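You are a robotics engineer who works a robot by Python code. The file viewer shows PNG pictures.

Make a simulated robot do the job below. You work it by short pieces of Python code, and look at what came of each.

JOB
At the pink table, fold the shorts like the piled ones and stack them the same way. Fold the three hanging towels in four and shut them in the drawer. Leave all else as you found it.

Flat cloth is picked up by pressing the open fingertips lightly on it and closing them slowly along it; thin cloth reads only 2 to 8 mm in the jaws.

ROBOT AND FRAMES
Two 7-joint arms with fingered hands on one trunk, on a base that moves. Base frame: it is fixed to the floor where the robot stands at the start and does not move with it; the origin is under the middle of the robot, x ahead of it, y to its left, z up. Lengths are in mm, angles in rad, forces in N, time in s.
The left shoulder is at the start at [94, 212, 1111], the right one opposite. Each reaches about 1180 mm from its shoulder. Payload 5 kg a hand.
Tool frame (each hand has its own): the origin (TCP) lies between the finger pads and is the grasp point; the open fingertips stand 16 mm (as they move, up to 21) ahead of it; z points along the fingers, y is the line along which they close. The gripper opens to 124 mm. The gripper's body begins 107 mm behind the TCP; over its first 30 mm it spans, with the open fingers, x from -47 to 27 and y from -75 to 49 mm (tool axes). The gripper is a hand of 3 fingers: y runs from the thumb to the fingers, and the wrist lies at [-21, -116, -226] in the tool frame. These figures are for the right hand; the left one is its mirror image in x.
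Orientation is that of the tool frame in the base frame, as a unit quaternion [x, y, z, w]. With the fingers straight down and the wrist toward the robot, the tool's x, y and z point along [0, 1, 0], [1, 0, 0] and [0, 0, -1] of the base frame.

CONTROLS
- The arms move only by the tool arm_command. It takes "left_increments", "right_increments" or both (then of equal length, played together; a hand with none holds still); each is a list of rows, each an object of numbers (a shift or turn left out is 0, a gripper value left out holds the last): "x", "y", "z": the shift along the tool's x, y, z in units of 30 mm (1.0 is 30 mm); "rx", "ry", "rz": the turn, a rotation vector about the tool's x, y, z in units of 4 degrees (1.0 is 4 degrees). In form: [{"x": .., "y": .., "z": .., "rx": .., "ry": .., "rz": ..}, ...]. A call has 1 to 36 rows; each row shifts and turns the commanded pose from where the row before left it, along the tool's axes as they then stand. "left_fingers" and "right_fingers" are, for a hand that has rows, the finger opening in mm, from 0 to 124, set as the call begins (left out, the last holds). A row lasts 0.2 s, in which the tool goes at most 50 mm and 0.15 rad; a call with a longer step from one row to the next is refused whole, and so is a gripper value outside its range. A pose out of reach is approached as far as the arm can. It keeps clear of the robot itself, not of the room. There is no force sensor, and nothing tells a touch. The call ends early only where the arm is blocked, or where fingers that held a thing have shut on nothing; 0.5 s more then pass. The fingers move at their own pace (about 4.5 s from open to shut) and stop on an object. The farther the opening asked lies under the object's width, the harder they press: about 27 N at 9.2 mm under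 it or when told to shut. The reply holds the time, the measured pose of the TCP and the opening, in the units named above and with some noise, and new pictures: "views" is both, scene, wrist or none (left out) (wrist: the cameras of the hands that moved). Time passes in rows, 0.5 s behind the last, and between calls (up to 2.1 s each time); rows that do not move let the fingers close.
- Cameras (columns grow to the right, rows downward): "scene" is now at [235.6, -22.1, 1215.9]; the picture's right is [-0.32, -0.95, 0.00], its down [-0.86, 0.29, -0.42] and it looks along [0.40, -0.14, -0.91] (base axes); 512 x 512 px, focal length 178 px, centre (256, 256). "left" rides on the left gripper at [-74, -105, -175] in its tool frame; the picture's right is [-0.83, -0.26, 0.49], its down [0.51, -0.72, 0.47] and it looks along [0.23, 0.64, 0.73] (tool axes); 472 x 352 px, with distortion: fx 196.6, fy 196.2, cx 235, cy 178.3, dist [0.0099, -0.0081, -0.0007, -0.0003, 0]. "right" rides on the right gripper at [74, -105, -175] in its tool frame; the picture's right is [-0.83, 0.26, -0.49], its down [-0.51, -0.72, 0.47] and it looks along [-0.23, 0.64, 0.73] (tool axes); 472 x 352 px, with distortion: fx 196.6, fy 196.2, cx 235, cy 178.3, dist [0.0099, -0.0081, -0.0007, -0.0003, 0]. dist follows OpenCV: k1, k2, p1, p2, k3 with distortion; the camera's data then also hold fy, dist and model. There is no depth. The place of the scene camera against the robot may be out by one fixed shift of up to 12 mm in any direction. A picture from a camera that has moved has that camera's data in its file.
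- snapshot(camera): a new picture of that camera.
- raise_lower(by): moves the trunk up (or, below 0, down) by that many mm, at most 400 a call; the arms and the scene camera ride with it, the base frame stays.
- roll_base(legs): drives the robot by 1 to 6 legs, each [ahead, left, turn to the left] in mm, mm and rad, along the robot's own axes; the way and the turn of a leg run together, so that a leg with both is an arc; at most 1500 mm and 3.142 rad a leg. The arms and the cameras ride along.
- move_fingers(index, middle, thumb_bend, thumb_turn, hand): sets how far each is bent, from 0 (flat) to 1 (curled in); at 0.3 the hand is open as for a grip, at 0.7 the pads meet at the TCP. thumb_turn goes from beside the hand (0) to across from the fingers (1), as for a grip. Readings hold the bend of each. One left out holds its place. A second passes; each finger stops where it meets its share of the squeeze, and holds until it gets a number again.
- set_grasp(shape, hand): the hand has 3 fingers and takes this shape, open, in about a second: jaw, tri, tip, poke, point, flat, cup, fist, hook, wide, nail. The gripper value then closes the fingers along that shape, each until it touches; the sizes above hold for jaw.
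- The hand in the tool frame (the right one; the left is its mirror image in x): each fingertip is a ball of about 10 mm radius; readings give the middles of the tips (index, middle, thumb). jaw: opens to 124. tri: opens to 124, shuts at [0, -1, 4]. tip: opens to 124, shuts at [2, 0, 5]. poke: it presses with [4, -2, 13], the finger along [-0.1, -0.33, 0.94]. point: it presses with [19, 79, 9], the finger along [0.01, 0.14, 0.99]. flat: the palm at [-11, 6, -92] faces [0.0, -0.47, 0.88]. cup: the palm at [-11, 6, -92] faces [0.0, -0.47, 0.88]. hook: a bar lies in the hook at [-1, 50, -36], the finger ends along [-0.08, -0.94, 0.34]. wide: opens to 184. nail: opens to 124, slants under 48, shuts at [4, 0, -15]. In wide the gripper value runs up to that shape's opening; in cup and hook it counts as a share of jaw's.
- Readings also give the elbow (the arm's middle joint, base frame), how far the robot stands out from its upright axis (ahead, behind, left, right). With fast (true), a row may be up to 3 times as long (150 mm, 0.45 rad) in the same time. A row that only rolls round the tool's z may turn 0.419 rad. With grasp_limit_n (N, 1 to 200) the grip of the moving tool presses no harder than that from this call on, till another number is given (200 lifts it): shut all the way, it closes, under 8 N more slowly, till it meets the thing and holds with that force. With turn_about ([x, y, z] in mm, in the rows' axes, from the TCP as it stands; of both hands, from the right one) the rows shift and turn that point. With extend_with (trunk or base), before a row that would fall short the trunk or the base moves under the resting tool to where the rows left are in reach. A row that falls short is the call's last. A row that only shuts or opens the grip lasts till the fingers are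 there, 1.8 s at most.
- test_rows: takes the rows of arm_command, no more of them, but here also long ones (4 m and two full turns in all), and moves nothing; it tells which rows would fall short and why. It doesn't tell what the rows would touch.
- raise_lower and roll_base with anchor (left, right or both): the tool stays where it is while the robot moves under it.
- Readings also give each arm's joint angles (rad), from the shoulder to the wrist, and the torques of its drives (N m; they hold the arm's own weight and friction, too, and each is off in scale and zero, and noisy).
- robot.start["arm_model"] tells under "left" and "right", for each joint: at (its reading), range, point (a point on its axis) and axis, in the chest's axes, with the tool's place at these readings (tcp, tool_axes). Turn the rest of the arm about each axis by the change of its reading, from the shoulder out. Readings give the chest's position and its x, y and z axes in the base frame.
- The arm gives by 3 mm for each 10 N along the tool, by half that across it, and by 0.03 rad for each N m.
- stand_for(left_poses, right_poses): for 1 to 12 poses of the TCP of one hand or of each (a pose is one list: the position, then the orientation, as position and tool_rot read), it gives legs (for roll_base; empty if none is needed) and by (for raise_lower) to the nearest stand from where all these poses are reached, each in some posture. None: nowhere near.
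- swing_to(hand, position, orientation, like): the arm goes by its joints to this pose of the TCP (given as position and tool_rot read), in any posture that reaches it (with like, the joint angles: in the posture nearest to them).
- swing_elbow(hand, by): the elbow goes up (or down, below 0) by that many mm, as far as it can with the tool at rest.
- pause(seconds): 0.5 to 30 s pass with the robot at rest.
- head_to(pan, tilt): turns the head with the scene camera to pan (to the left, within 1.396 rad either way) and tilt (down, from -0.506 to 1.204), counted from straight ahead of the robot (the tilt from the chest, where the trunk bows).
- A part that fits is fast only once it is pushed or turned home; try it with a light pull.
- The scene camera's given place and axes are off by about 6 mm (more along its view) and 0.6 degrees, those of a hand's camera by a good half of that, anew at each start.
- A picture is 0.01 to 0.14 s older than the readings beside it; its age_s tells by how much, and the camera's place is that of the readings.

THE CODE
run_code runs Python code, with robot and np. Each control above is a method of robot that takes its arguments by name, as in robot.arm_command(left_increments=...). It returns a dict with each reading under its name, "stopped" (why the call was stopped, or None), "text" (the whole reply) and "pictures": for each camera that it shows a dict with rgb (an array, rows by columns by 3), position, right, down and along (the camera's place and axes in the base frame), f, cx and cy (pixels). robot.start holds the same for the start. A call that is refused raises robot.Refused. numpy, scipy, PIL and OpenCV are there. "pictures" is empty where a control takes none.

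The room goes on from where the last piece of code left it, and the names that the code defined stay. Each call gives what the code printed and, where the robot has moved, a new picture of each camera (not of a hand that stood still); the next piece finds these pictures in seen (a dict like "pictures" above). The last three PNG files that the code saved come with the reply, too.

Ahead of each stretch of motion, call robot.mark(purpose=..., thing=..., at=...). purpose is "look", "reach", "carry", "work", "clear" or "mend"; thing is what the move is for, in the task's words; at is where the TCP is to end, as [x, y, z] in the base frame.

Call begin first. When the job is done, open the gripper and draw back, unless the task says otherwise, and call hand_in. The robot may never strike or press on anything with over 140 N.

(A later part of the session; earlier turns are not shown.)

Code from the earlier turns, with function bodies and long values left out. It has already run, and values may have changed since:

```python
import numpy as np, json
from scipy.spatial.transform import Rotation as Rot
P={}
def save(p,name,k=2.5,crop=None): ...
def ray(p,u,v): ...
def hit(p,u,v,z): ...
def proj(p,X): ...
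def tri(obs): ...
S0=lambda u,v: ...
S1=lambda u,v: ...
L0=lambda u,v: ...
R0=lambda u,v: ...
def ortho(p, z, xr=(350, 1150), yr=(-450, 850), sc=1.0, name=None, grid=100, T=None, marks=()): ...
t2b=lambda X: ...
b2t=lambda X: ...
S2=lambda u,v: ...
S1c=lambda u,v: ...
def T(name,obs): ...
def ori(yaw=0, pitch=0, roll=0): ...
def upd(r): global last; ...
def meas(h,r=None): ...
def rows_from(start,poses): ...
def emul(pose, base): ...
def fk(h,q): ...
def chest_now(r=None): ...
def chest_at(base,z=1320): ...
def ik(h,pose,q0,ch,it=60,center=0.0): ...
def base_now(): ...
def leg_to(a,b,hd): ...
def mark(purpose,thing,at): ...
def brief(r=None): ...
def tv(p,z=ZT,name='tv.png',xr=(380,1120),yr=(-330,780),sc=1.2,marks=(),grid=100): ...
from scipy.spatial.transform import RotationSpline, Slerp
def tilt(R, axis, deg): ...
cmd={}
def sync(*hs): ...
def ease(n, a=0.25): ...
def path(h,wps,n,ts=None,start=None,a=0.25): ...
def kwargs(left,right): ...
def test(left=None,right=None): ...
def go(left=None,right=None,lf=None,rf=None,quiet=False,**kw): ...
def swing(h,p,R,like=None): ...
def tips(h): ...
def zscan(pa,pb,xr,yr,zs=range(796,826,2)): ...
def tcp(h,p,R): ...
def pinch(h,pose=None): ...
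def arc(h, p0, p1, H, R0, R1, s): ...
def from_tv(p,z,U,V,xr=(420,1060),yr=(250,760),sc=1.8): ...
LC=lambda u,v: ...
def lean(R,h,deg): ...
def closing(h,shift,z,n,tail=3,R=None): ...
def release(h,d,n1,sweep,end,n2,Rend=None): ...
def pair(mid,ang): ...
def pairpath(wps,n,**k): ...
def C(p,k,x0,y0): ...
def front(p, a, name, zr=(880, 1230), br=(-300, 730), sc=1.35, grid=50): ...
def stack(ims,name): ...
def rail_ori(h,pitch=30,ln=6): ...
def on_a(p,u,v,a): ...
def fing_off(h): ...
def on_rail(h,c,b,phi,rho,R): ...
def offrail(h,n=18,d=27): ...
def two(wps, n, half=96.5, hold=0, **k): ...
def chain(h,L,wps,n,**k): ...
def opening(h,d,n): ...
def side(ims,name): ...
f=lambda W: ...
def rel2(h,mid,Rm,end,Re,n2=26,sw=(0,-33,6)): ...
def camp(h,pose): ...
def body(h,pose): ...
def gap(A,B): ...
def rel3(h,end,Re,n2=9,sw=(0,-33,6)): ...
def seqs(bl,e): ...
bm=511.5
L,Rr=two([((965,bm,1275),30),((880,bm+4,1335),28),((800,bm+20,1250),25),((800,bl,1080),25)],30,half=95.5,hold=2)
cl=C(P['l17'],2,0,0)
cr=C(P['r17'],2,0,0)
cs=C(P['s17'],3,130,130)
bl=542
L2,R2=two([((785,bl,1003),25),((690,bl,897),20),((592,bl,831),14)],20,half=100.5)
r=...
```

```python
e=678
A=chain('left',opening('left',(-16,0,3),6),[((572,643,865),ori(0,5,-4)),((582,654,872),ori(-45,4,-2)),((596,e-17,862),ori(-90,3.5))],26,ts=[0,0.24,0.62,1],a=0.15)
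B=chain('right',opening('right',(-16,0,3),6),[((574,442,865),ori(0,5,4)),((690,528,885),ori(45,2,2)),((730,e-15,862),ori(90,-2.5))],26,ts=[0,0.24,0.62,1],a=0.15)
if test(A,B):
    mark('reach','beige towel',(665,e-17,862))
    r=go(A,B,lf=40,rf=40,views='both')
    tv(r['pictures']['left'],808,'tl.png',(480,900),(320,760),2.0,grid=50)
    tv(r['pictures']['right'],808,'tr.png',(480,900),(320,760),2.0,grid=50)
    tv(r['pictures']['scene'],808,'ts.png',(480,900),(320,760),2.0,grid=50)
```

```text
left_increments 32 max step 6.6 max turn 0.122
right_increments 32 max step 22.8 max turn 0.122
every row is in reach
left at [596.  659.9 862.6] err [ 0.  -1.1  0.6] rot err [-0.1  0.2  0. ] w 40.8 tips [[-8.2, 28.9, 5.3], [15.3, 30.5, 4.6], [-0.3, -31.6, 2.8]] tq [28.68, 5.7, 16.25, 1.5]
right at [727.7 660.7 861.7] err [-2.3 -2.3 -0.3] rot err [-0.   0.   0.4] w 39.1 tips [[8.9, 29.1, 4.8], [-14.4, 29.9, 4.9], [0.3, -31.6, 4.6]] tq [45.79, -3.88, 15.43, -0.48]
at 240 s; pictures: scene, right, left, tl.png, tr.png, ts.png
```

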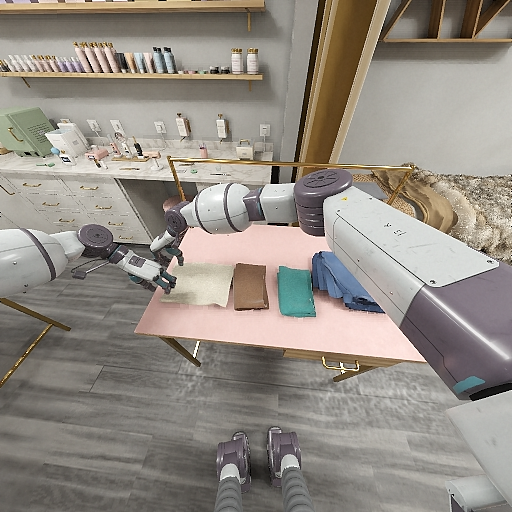

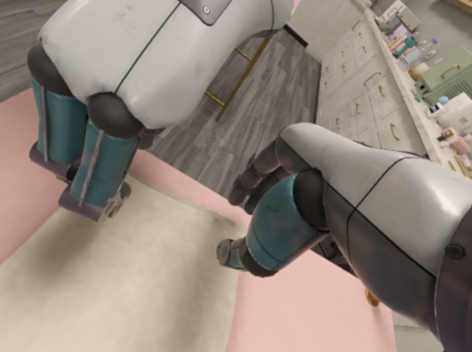

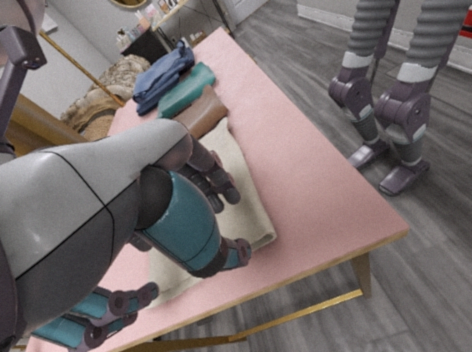

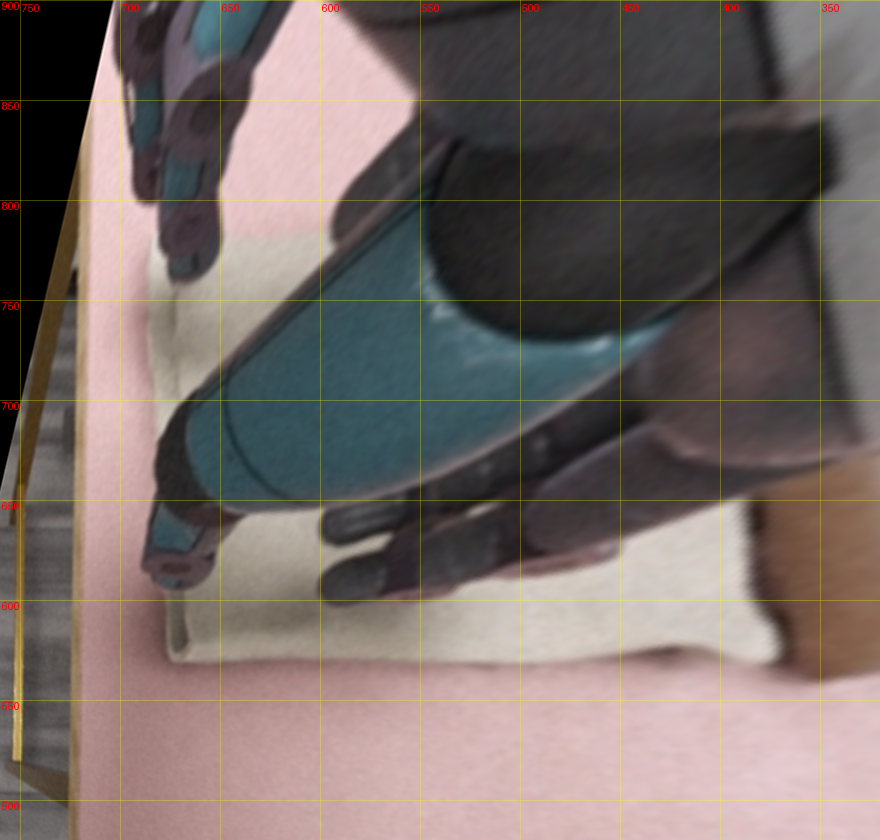

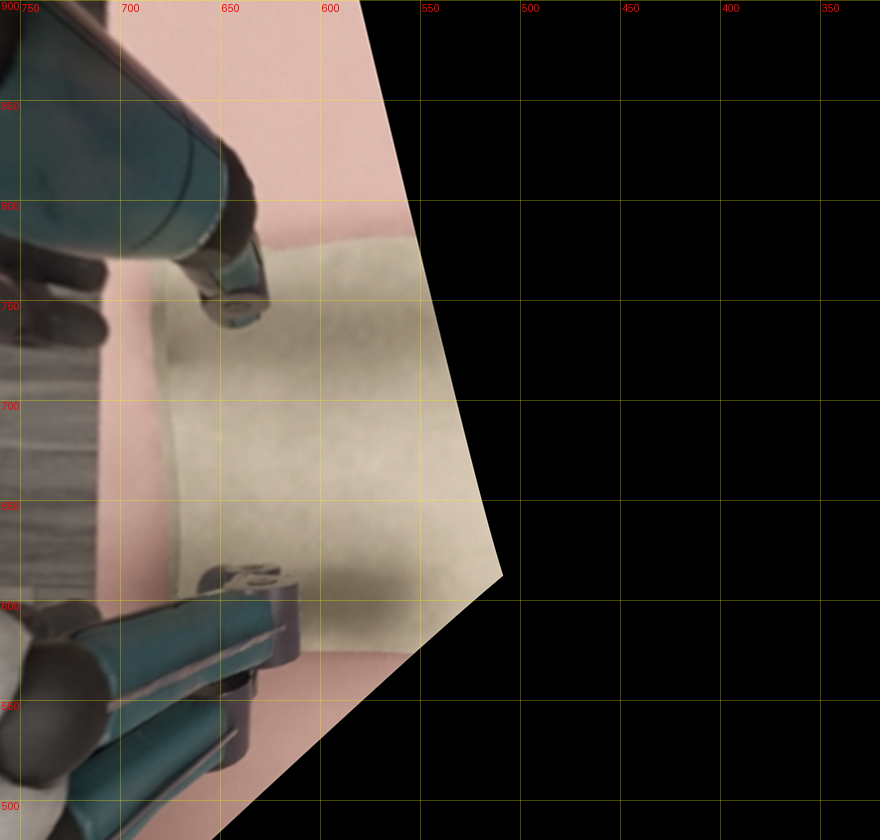

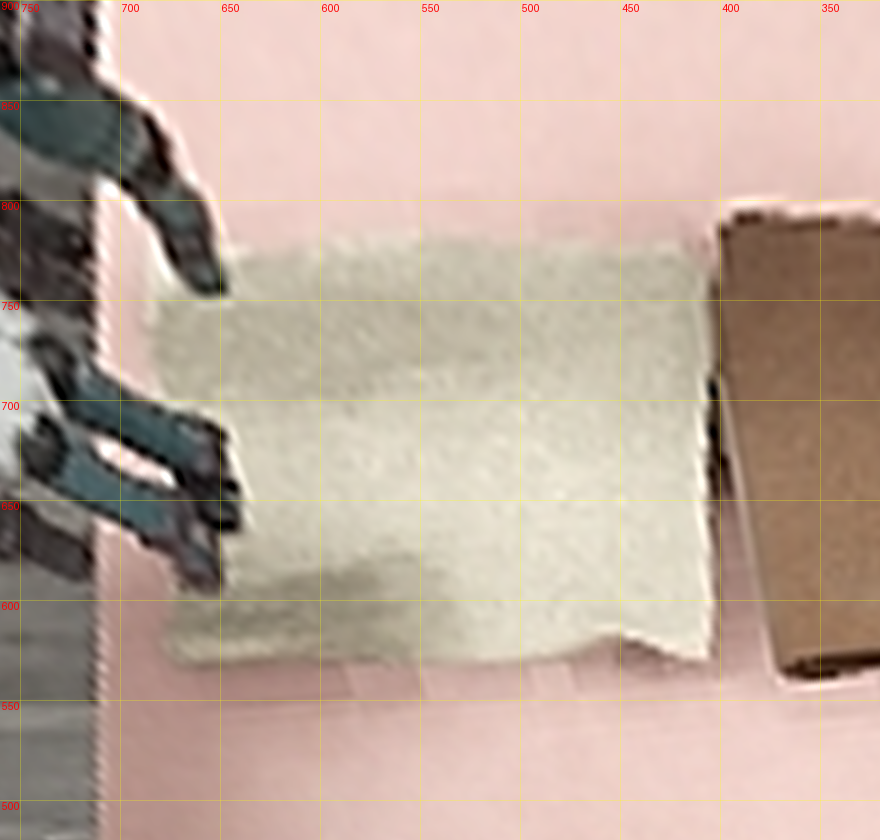

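```python
mark('reach','beige towel',(670,665,817))
A=path('left',[((602,660,820),ori(-90,3.5))],6);B=path('right',[((737,671,816),ori(90,-2.5))],6)
go(A,B)
r=go(closing('left',(0,-19),820,7),closing('right',(0,-19),816,7),lf=0,rf=0,views='both')
save(r['pictures']['left'],'l.png',2);save(r['pictures']['right'],'r.png',2)
tv(r['pictures']['scene'],808,'ts.png',(480,900),(320,760),2.0,grid=50)
```

```text
left at [601.9 658.9 822.2] err [-0.1 -1.1  2.2] rot err [-0.2  0.1  0.1] w 40.8 tips [[-8.2, 28.9, 5.3], [15.2, 30.3, 4.3], [-0.3, -31.6, 2.8]] tq [26.09, 8.27, 13.97, 0.73]
right at [733.9 667.9 818.7] err [-3.1 -3.1  2.7] rot err [-0.3 -0.   0.2] w 39.4 tips [[8.9, 29.1, 4.8], [-14.4, 29.9, 4.9], [0.1, -31.4, 4.0]] tq [41.66, -5.8, 11.38, -0.72]
left at [602.6 639.6 824.5] err [ 0.6 -1.4  4.5] rot err [-0.1 -0.1  0. ] w 2.0 tips [[-13.2, 2.9, 4.2], [15.1, 6.8, 2.8], [-3.4, -19.0, 4.1]] tq [23.92, 8.65, 11.52, -0.33]
right at [733.9 649.9 818.8] err [-3.1 -2.1  2.8] rot err [-0.1 -0.   0.2] w 0.0 tips [[7.5, 3.4, 5.1], [-16.8, -0.3, 4.3], [0.4, -19.3, 3.1]] tq [43.66, -3.07, 12.38, -1.32]
at 244 s; pictures: scene, right, left, l.png, r.png, ts.png
```

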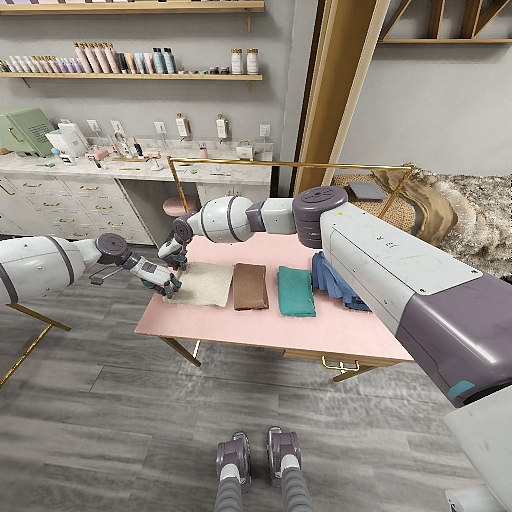

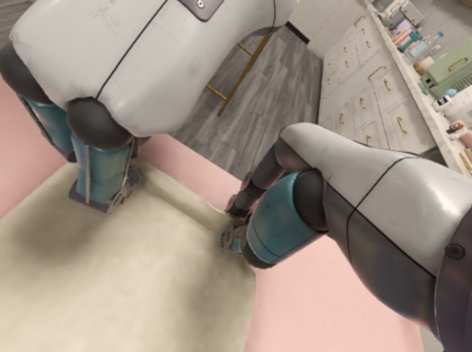

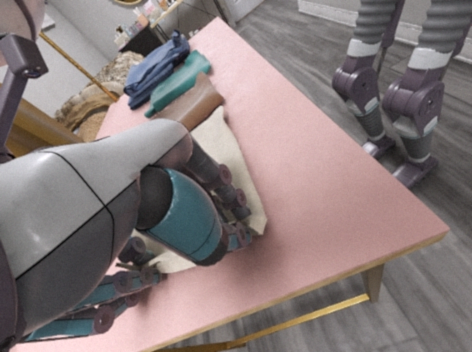

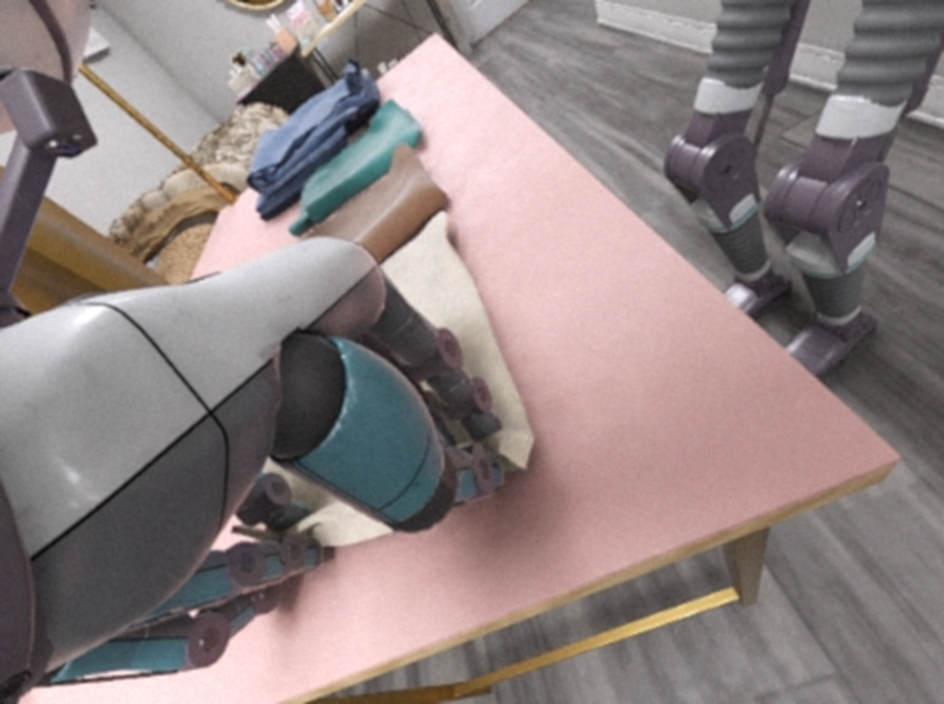

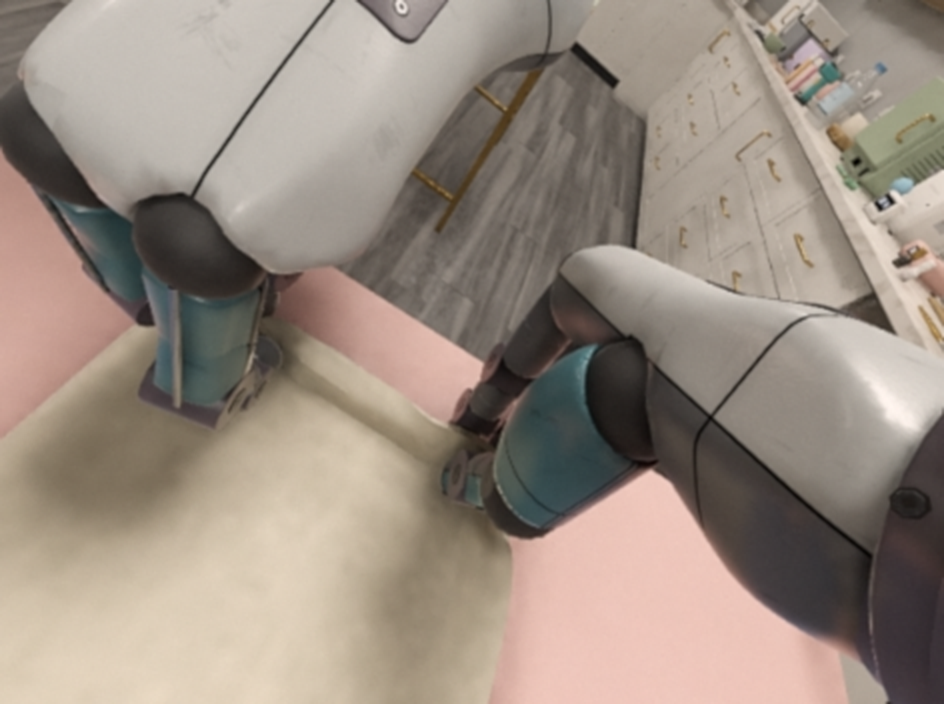

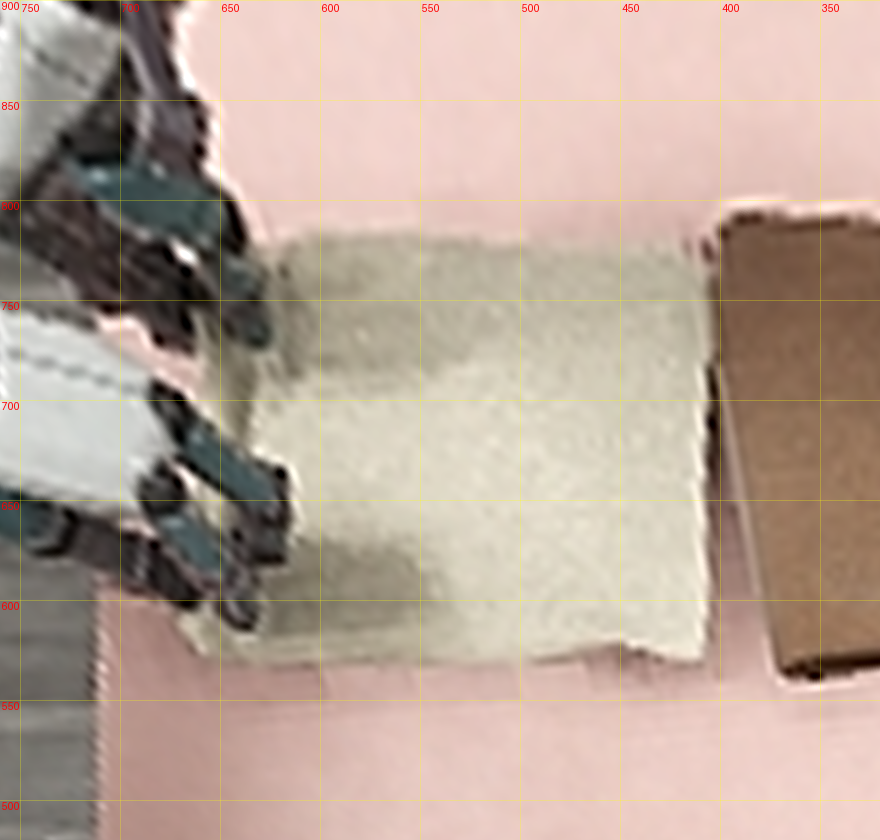

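```python
re=406
pl=pinch('left');pr=pinch('right');print(pl,pr)
A=arc('left',pl,(pl[0]-3,re+42,834),72,cmd['left'][1],ori(-90,-2),ease(18))
B=arc('right',pr,(pr[0]+2,re+46,830),72,cmd['right'][1],ori(90,2),ease(18))
if test(A,B):
    mark('work','beige towel',(670,re+45,834))
    r=go(A,B,views='both')
    save(r['pictures']['left'],'l.png',2);save(r['pictures']['right'],'r.png',2)
    tv(r['pictures']['scene'],815,'ts.png',(480,900),(280,720),2.0,grid=50)
```

```text
[605.   648.74 815.52] [740.   642.83 812.4 ]
left_increments 18 max step 21.4 max turn 0.007
right_increments 18 max step 20.4 max turn 0.006
every row is in reach
left at [600.2 438.1 839.3] err [ 1.2 -1.7  1.6] rot err [ 0.3 -0.1 -0.1] w 0.0 tips [[-8.4, 1.8, 4.7], [15.9, 2.3, 3.6], [0.0, -19.3, 5.0]] tq [28.77, 3.35, 13.25, 4.46]
right at [736.2 458.5 835.7] err [-2.8 -2.3  1.4] rot err [-0.1  0.1 -0.1] w 0.0 tips [[7.5, 3.4, 5.1], [-16.8, -0.3, 4.3], [0.9, -17.7, 2.7]] tq [44.46, 0.14, 15.0, -0.25]
at 248 s; pictures: scene, right, left, l.png, r.png, ts.png
```

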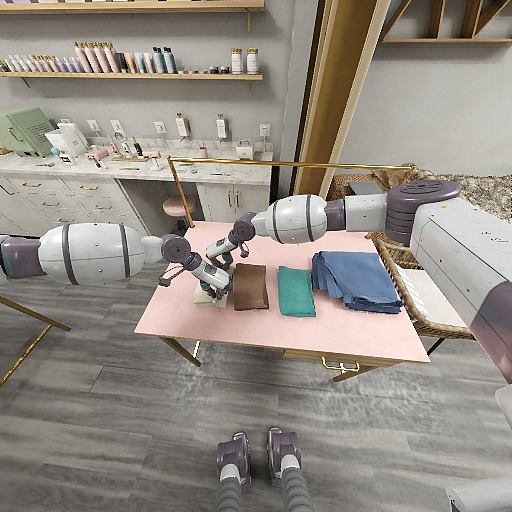

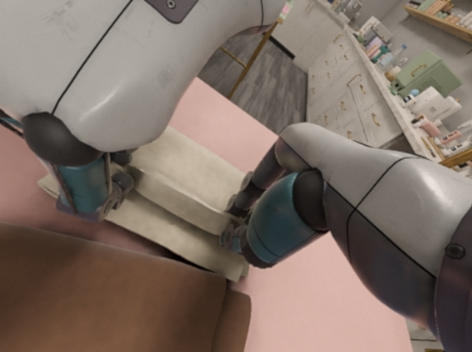

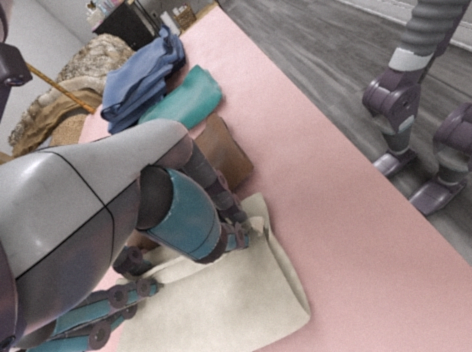

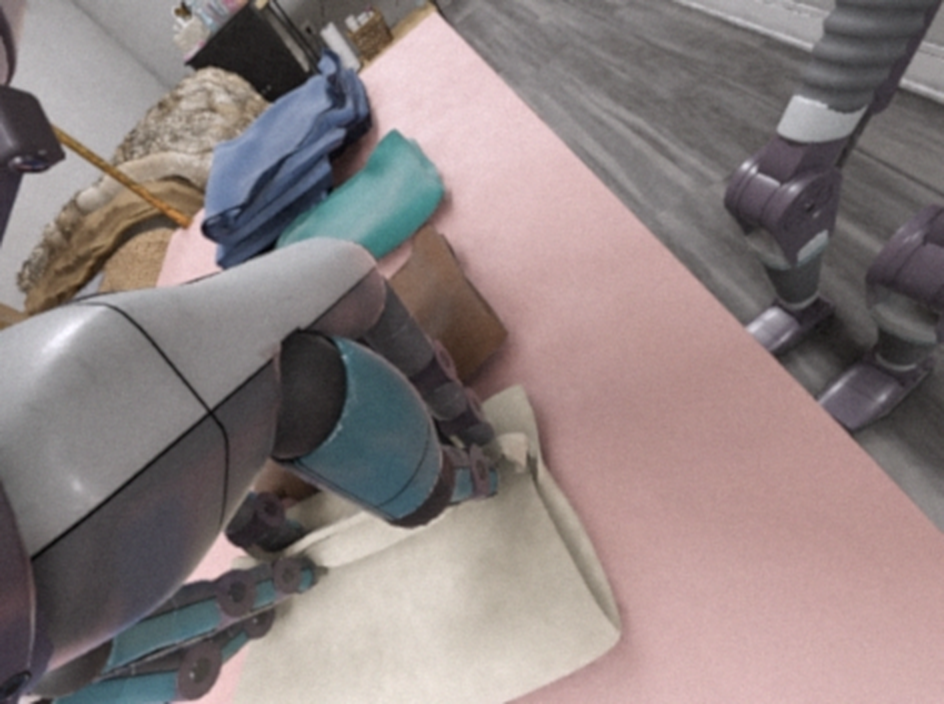

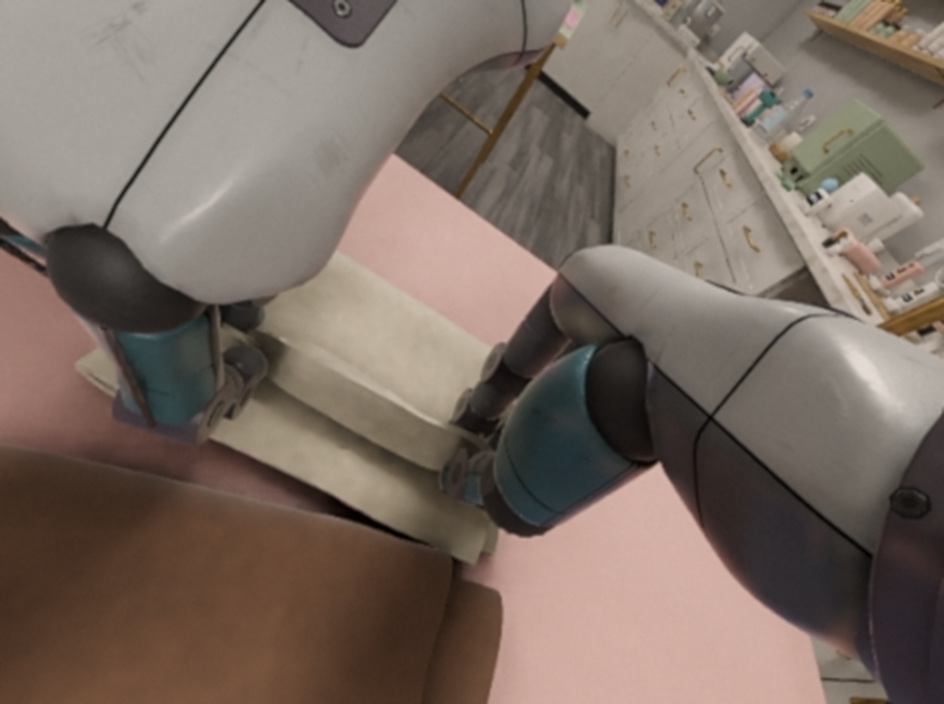

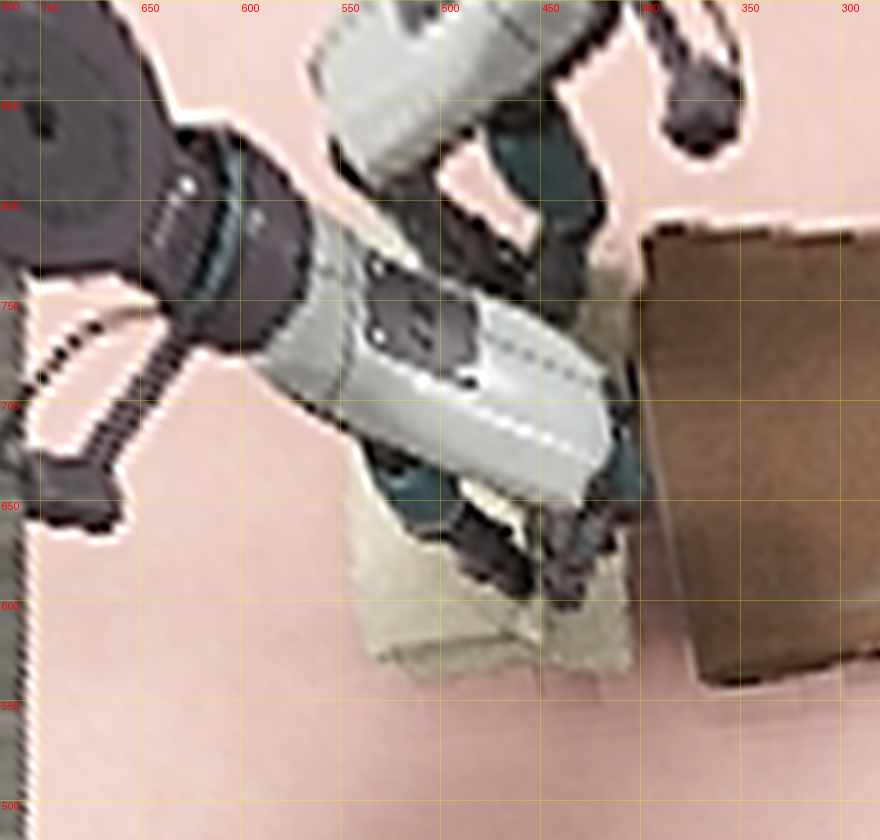

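```python
def rel4(h,R1,end,Re,n2=9,sw=(0,-32,4)):
    p,R=cmd[h];d=np.array([0,-15,1.]);sl=Slerp([0,1],Rot.concatenate([R,R1]))
    L=[(p+d*i/5,sl(i/5)) for i in range(1,6)]
    q=L[-1][0]
    L+=[(q+np.array(sw)*f,R1) for f in (0.2,0.45,0.72,1.0)]
    q=L[-1][0]
    L+=path(h,[(q+[0,-8,30],R1),(end,Re)],n2,ts=[0,0.35,1],start=L[-1],a=0.12)
    return L
A=rel4('left',ori(-90,10),(580,400,945),ori(-72,6,-1))
B=rel4('right',ori(90,-10),(730,345,945),ori(72,0,1))
print(gap(A,B).round())
if test(A,B):
    mark('clear','beige towel',(655,370,945))
    r=go(A,B,lf=24,rf=24,views='both')
    save(r['pictures']['left'],'l.png',2);save(r['pictures']['right'],'r.png',2)
    tv(r['pictures']['scene'],815,'ts.png',(480,900),(200,640),2.0,grid=50)
```

```text
[111. 111. 112. 112. 113. 113. 113. 113. 113. 112. 111. 112. 114. 117. 122. 130. 137. 140.]
left_increments 18 max step 16.8 max turn 0.092
right_increments 18 max step 22.5 max turn 0.103
every row is in reach
left at [580.1 399.2 945.1] err [ 0.1 -0.8  0.1] rot err [-0.1 -0.2  0.1] w 23.8 tips [[-9.3, 21.8, 5.3], [15.5, 21.4, 4.8], [0.8, -23.0, 4.1]] tq [27.9, 0.55, 16.26, 2.41]
right at [729.2 343.7 944.9] err [-0.8 -1.3 -0.1] rot err [0.  0.  0.2] w 23.5 tips [[8.5, 22.1, 5.2], [-15.3, 21.1, 4.9], [-0.1, -23.4, 4.1]] tq [38.47, -2.19, 17.35, -0.13]
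at 252 s; pictures: scene, right, left, l.png, r.png, ts.png
```

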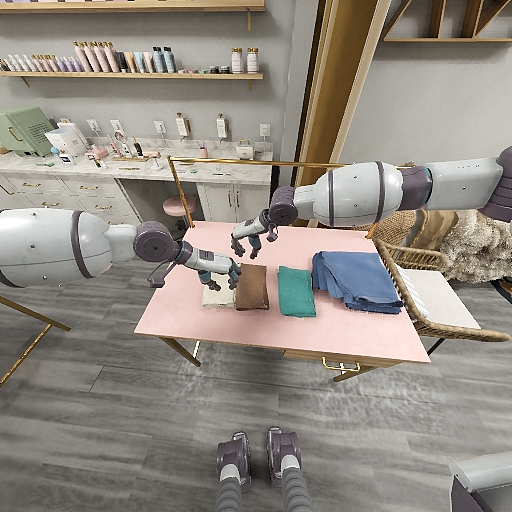

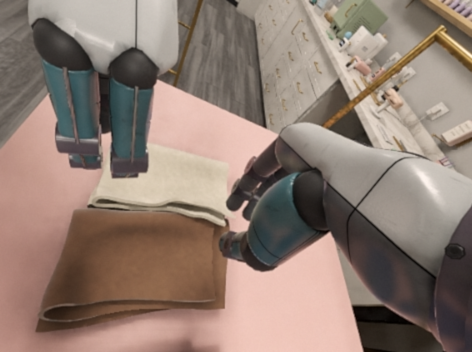

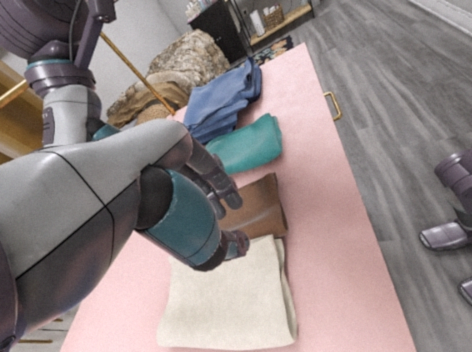

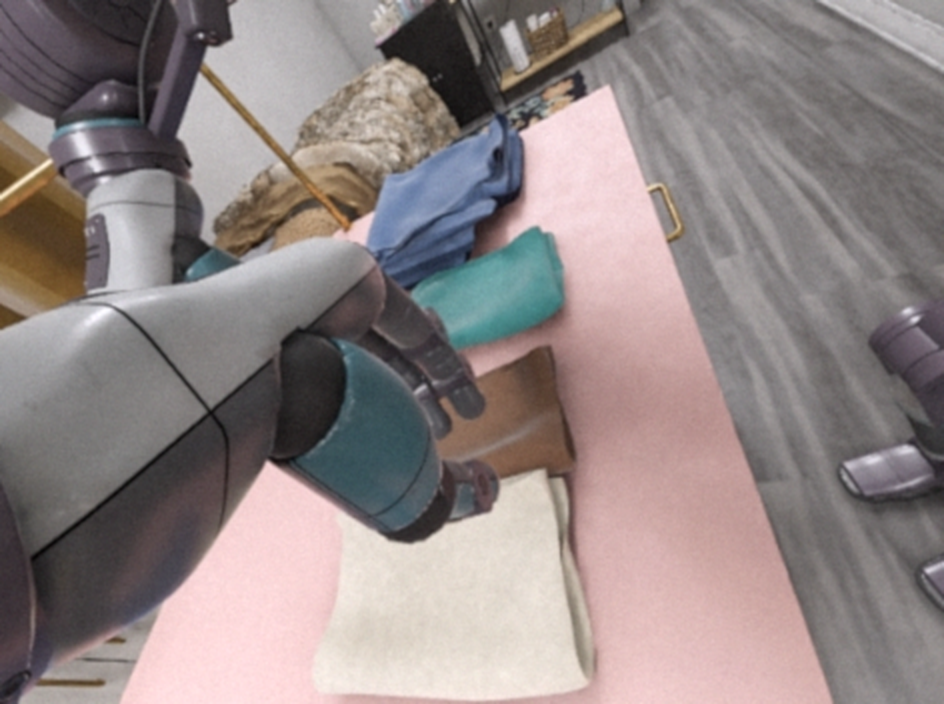

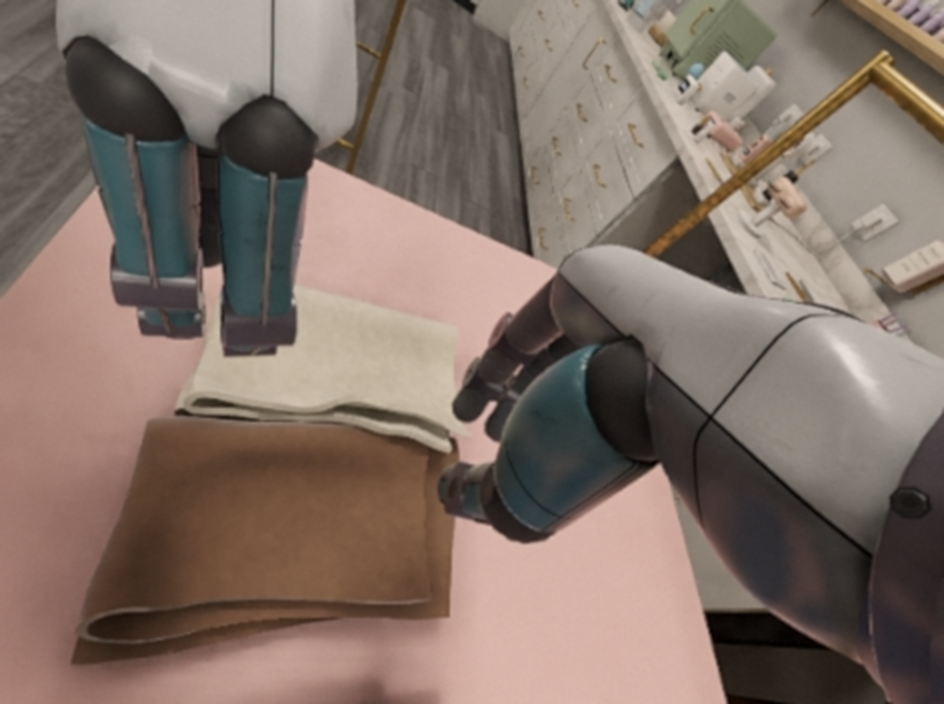

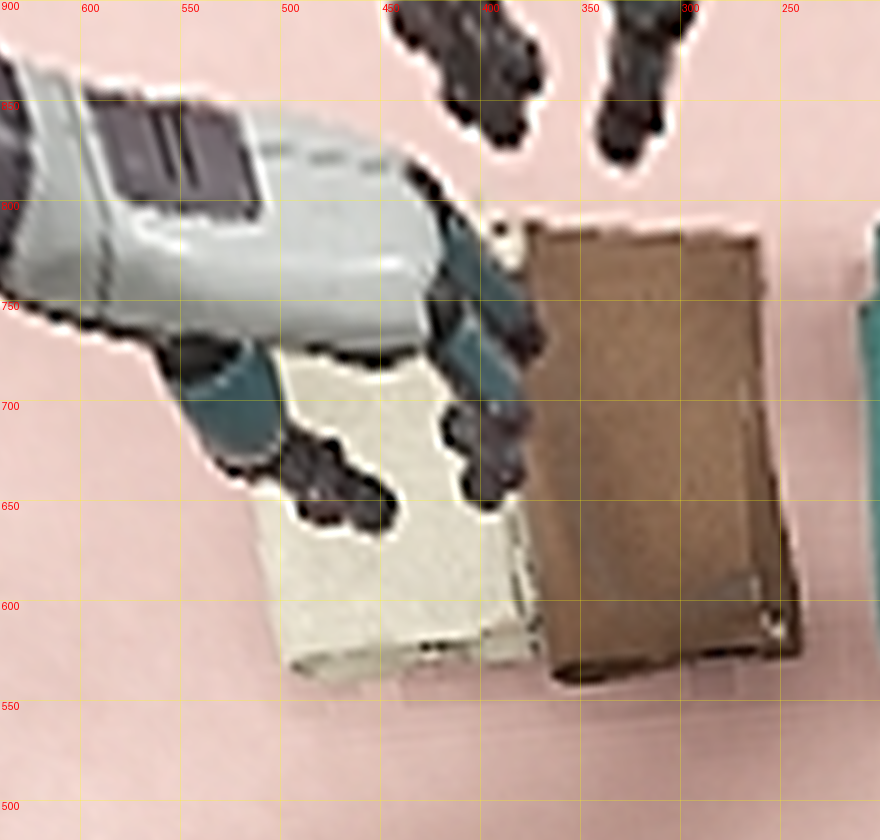

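```python
P['l18']=r['pictures']['left'];P['r18']=r['pictures']['right'];P['s18']=r['pictures']['scene']
save(P['l15'],'a.png',8,(255,55,345,195));save(P['l4'],'b.png',2);save(P['s18'],'c.png',7,(270,330,410,400))
for k in ['s0','s1','s2','s3','s7','s18','l4','l15','l18']: print(k,b2t(P[k]['position']).round())
```

```text
s0 [ 237.    0. 1216.]
s1 [ 272.   42. 1268.]
s2 [ 201.   35. 1488.]
s3 [ 274.  261. 1459.]
s7 [ 273.  261. 1459.]
s18 [ 275.  262. 1458.]
l4 [ 397.  112. 1039.]
l15 [ 419.  354. 1010.]
l18 [ 473.  494. 1108.]
at 252 s; pictures: a.png, b.png, c.png
```

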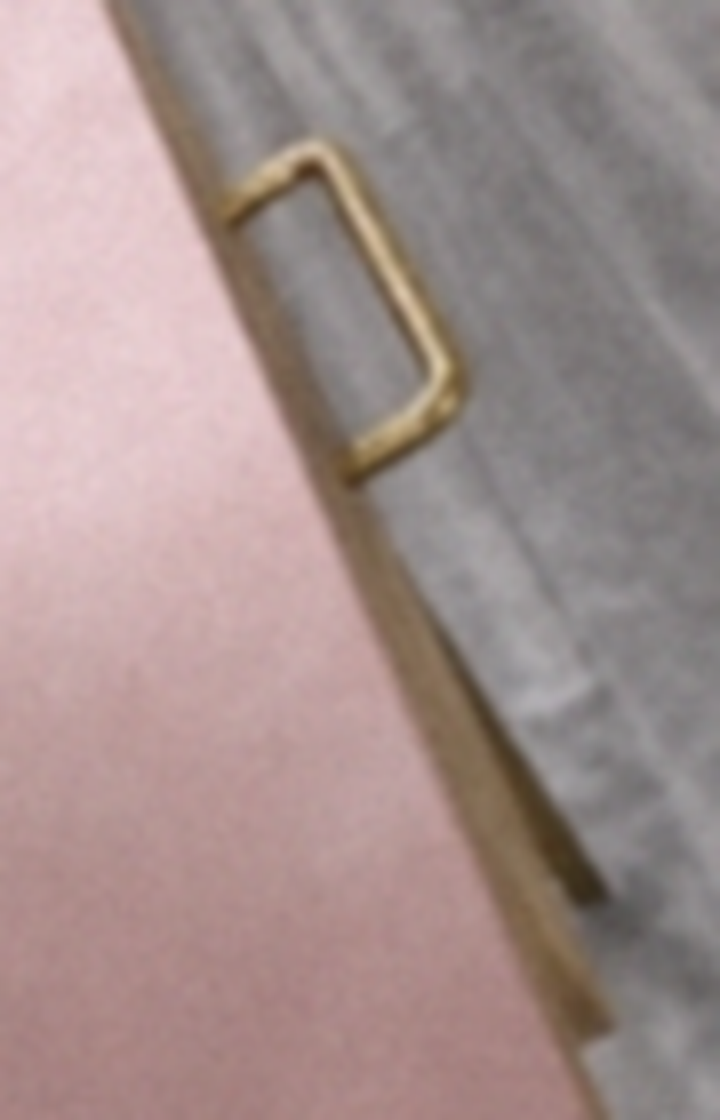

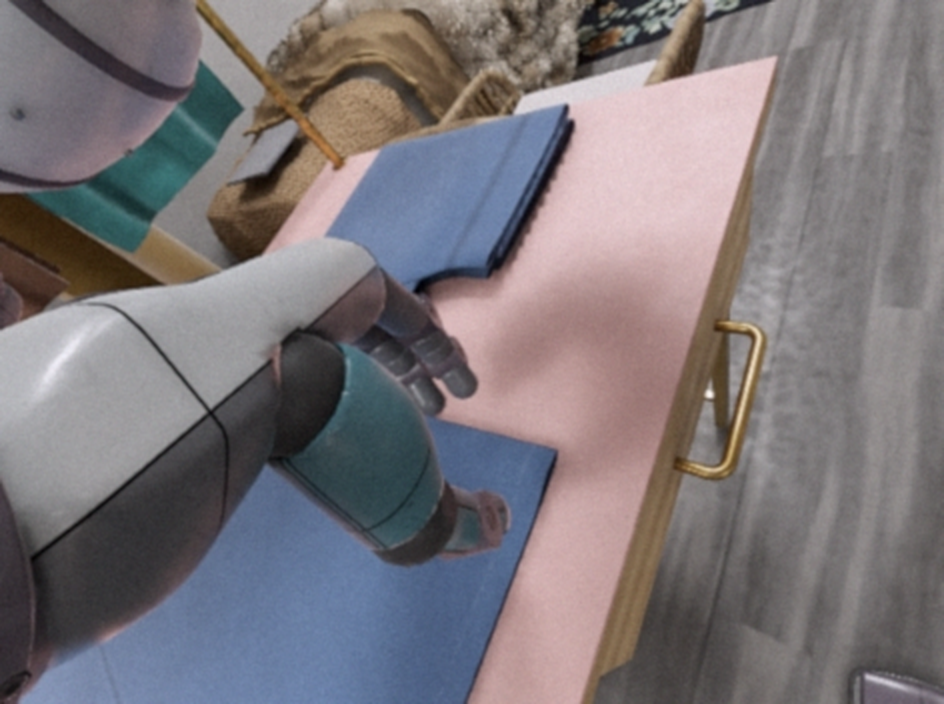

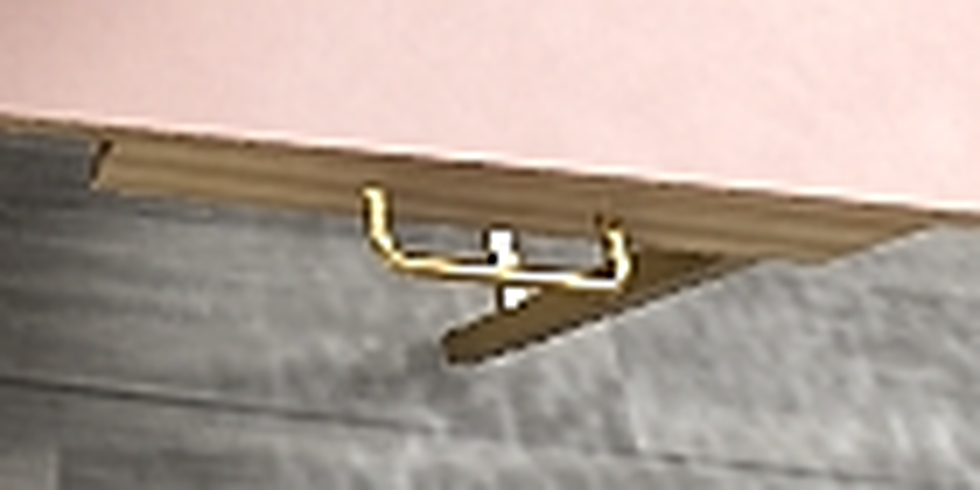

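```python
save(P['l4'],'b.png',6,(280,60,410,352));save(P['s1'],'c.png',2);save(P['s0'],'d.png',2)
```

```text
at 252 s; pictures: b.png, c.png, d.png
```

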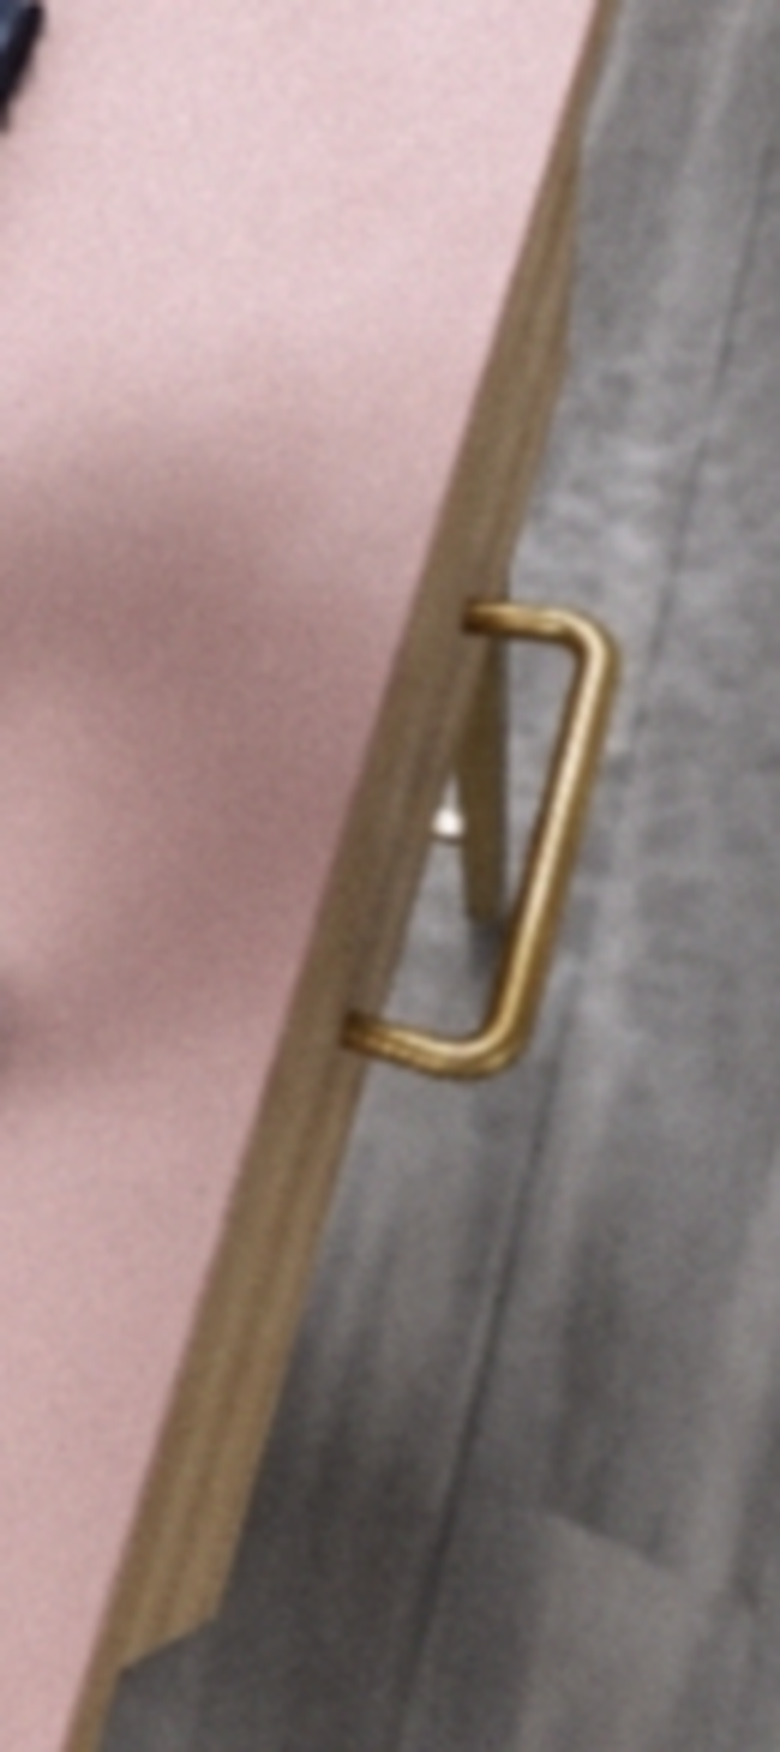

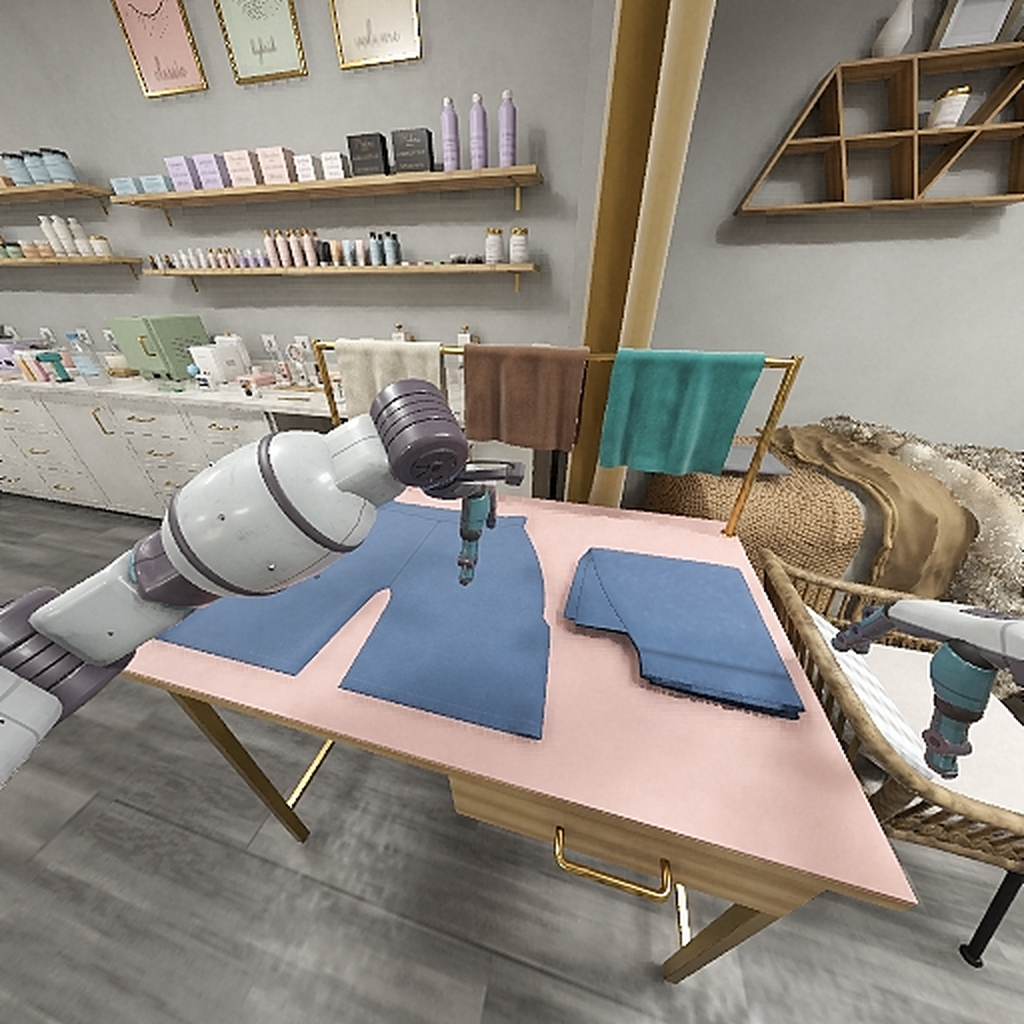

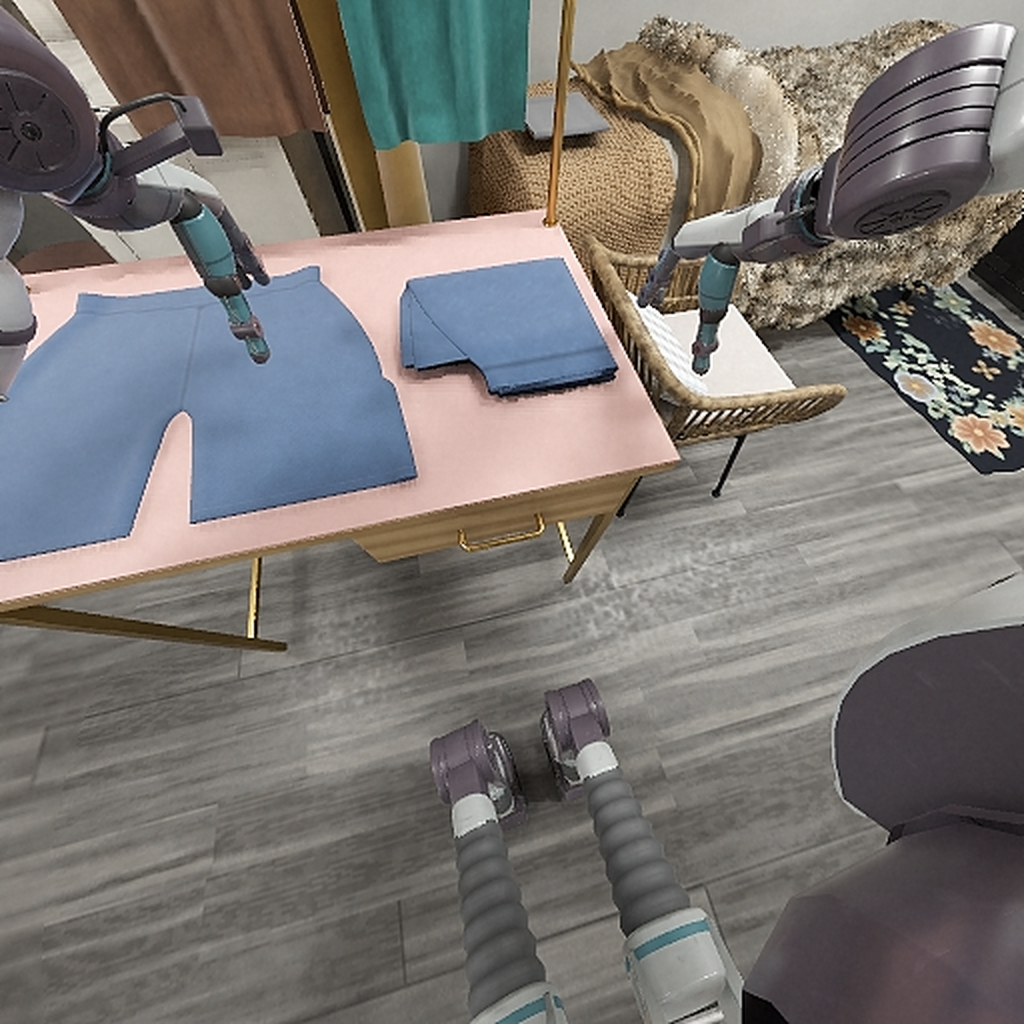

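```python
c15=C(P['l15'],8,255,55);c4=C(P['l4'],6,280,60);c18=C(P['s18'],7,270,330);c1=C(P['s1'],2,0,0);c0=C(P['s0'],2,0,0)
T('post L root',[c15(345,472),c4(347,1030),c18(372,192),c1(559,830),c0(461,532)])
T('post R root',[c15(226,213),c4(467,615),c18(607,218),c1(666,863),c0(540,516)])
T('corner L',[c15(447,390),c4(492,1052),c18(392,256),c1(561,862),c0(466,548)])
T('corner R',[c15(317,153),c4(592,634),c18(622,282),c1(664,895),c0(540,532)])
T('front LB',[c15(618,1032),c4(217,1615),c18(92,187),c1(455,812),c0(380,562)])
T('front RB',[c4(570,360),c18(815,262),c1(781,917),c0(615,510)])
T('corner L (hand)',[c15(447,390),c4(492,1052)])
T('corner R (hand)',[c15(317,153),c4(592,634)])
T('corner L (scene)',[c18(392,256),c1(561,862),c0(466,548)])
T('corner R (scene)',[c18(622,282),c1(664,895),c0(540,532)])
T('table corner',[C(P['l4'],2,0,0)(777,57),c1(917,903),c0(680,460)])
```

```text
post L root [448.8 -13.  714. ] table: [448.   29.3 714. ] [3.5, 5.1, 3.4, 2.6, 1.5]
post R root [ 436.1 -135.2  713.6] table: [446.9 -93.6 713.6] [4.3, 5.0, 3.2, 2.4, 1.6]
corner L [419.6 -14.6 716. ] table: [419.1  25.  716. ] [3.8, 5.3, 3.6, 4.2, 2.4]
corner R [ 408.1 -126.8  717.5] table: [418.2 -87.8 717.5] [4.2, 4.2, 3.7, 2.3, 1.7]
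front LB [465.7 127.2 654. ] table: [451.7 170.5 654. ] [2.6, 4.0, 2.8, 2.6, 2.1]
front RB [ 426.8 -276.3  651.4] table: [ 450.9 -234.9  651.4] [5.0, 3.3, 0.7, 3.5]
corner L (hand) [417.9  -7.8 720.6] table: [416.8  31.6 720.6] [1.1, 1.1]
corner R (hand) [ 406.4 -118.8  722. ] table: [415.8 -80.  722. ] [1.6, 1.6]
corner L (scene) [419.9 -16.3 720.5] table: [419.6  23.3 720.5] [1.4, 3.0, 2.1]
corner R (scene) [ 407.9 -126.3  724.8] table: [418.  -87.4 724.8] [1.2, 1.0, 1.3]
table corner [ 414.2 -325.7  805.6] table: [ 443.  -285.3  805.6] [3.9, 2.4, 1.5]
at 252 s; pictures: none, as the robot has not moved
```

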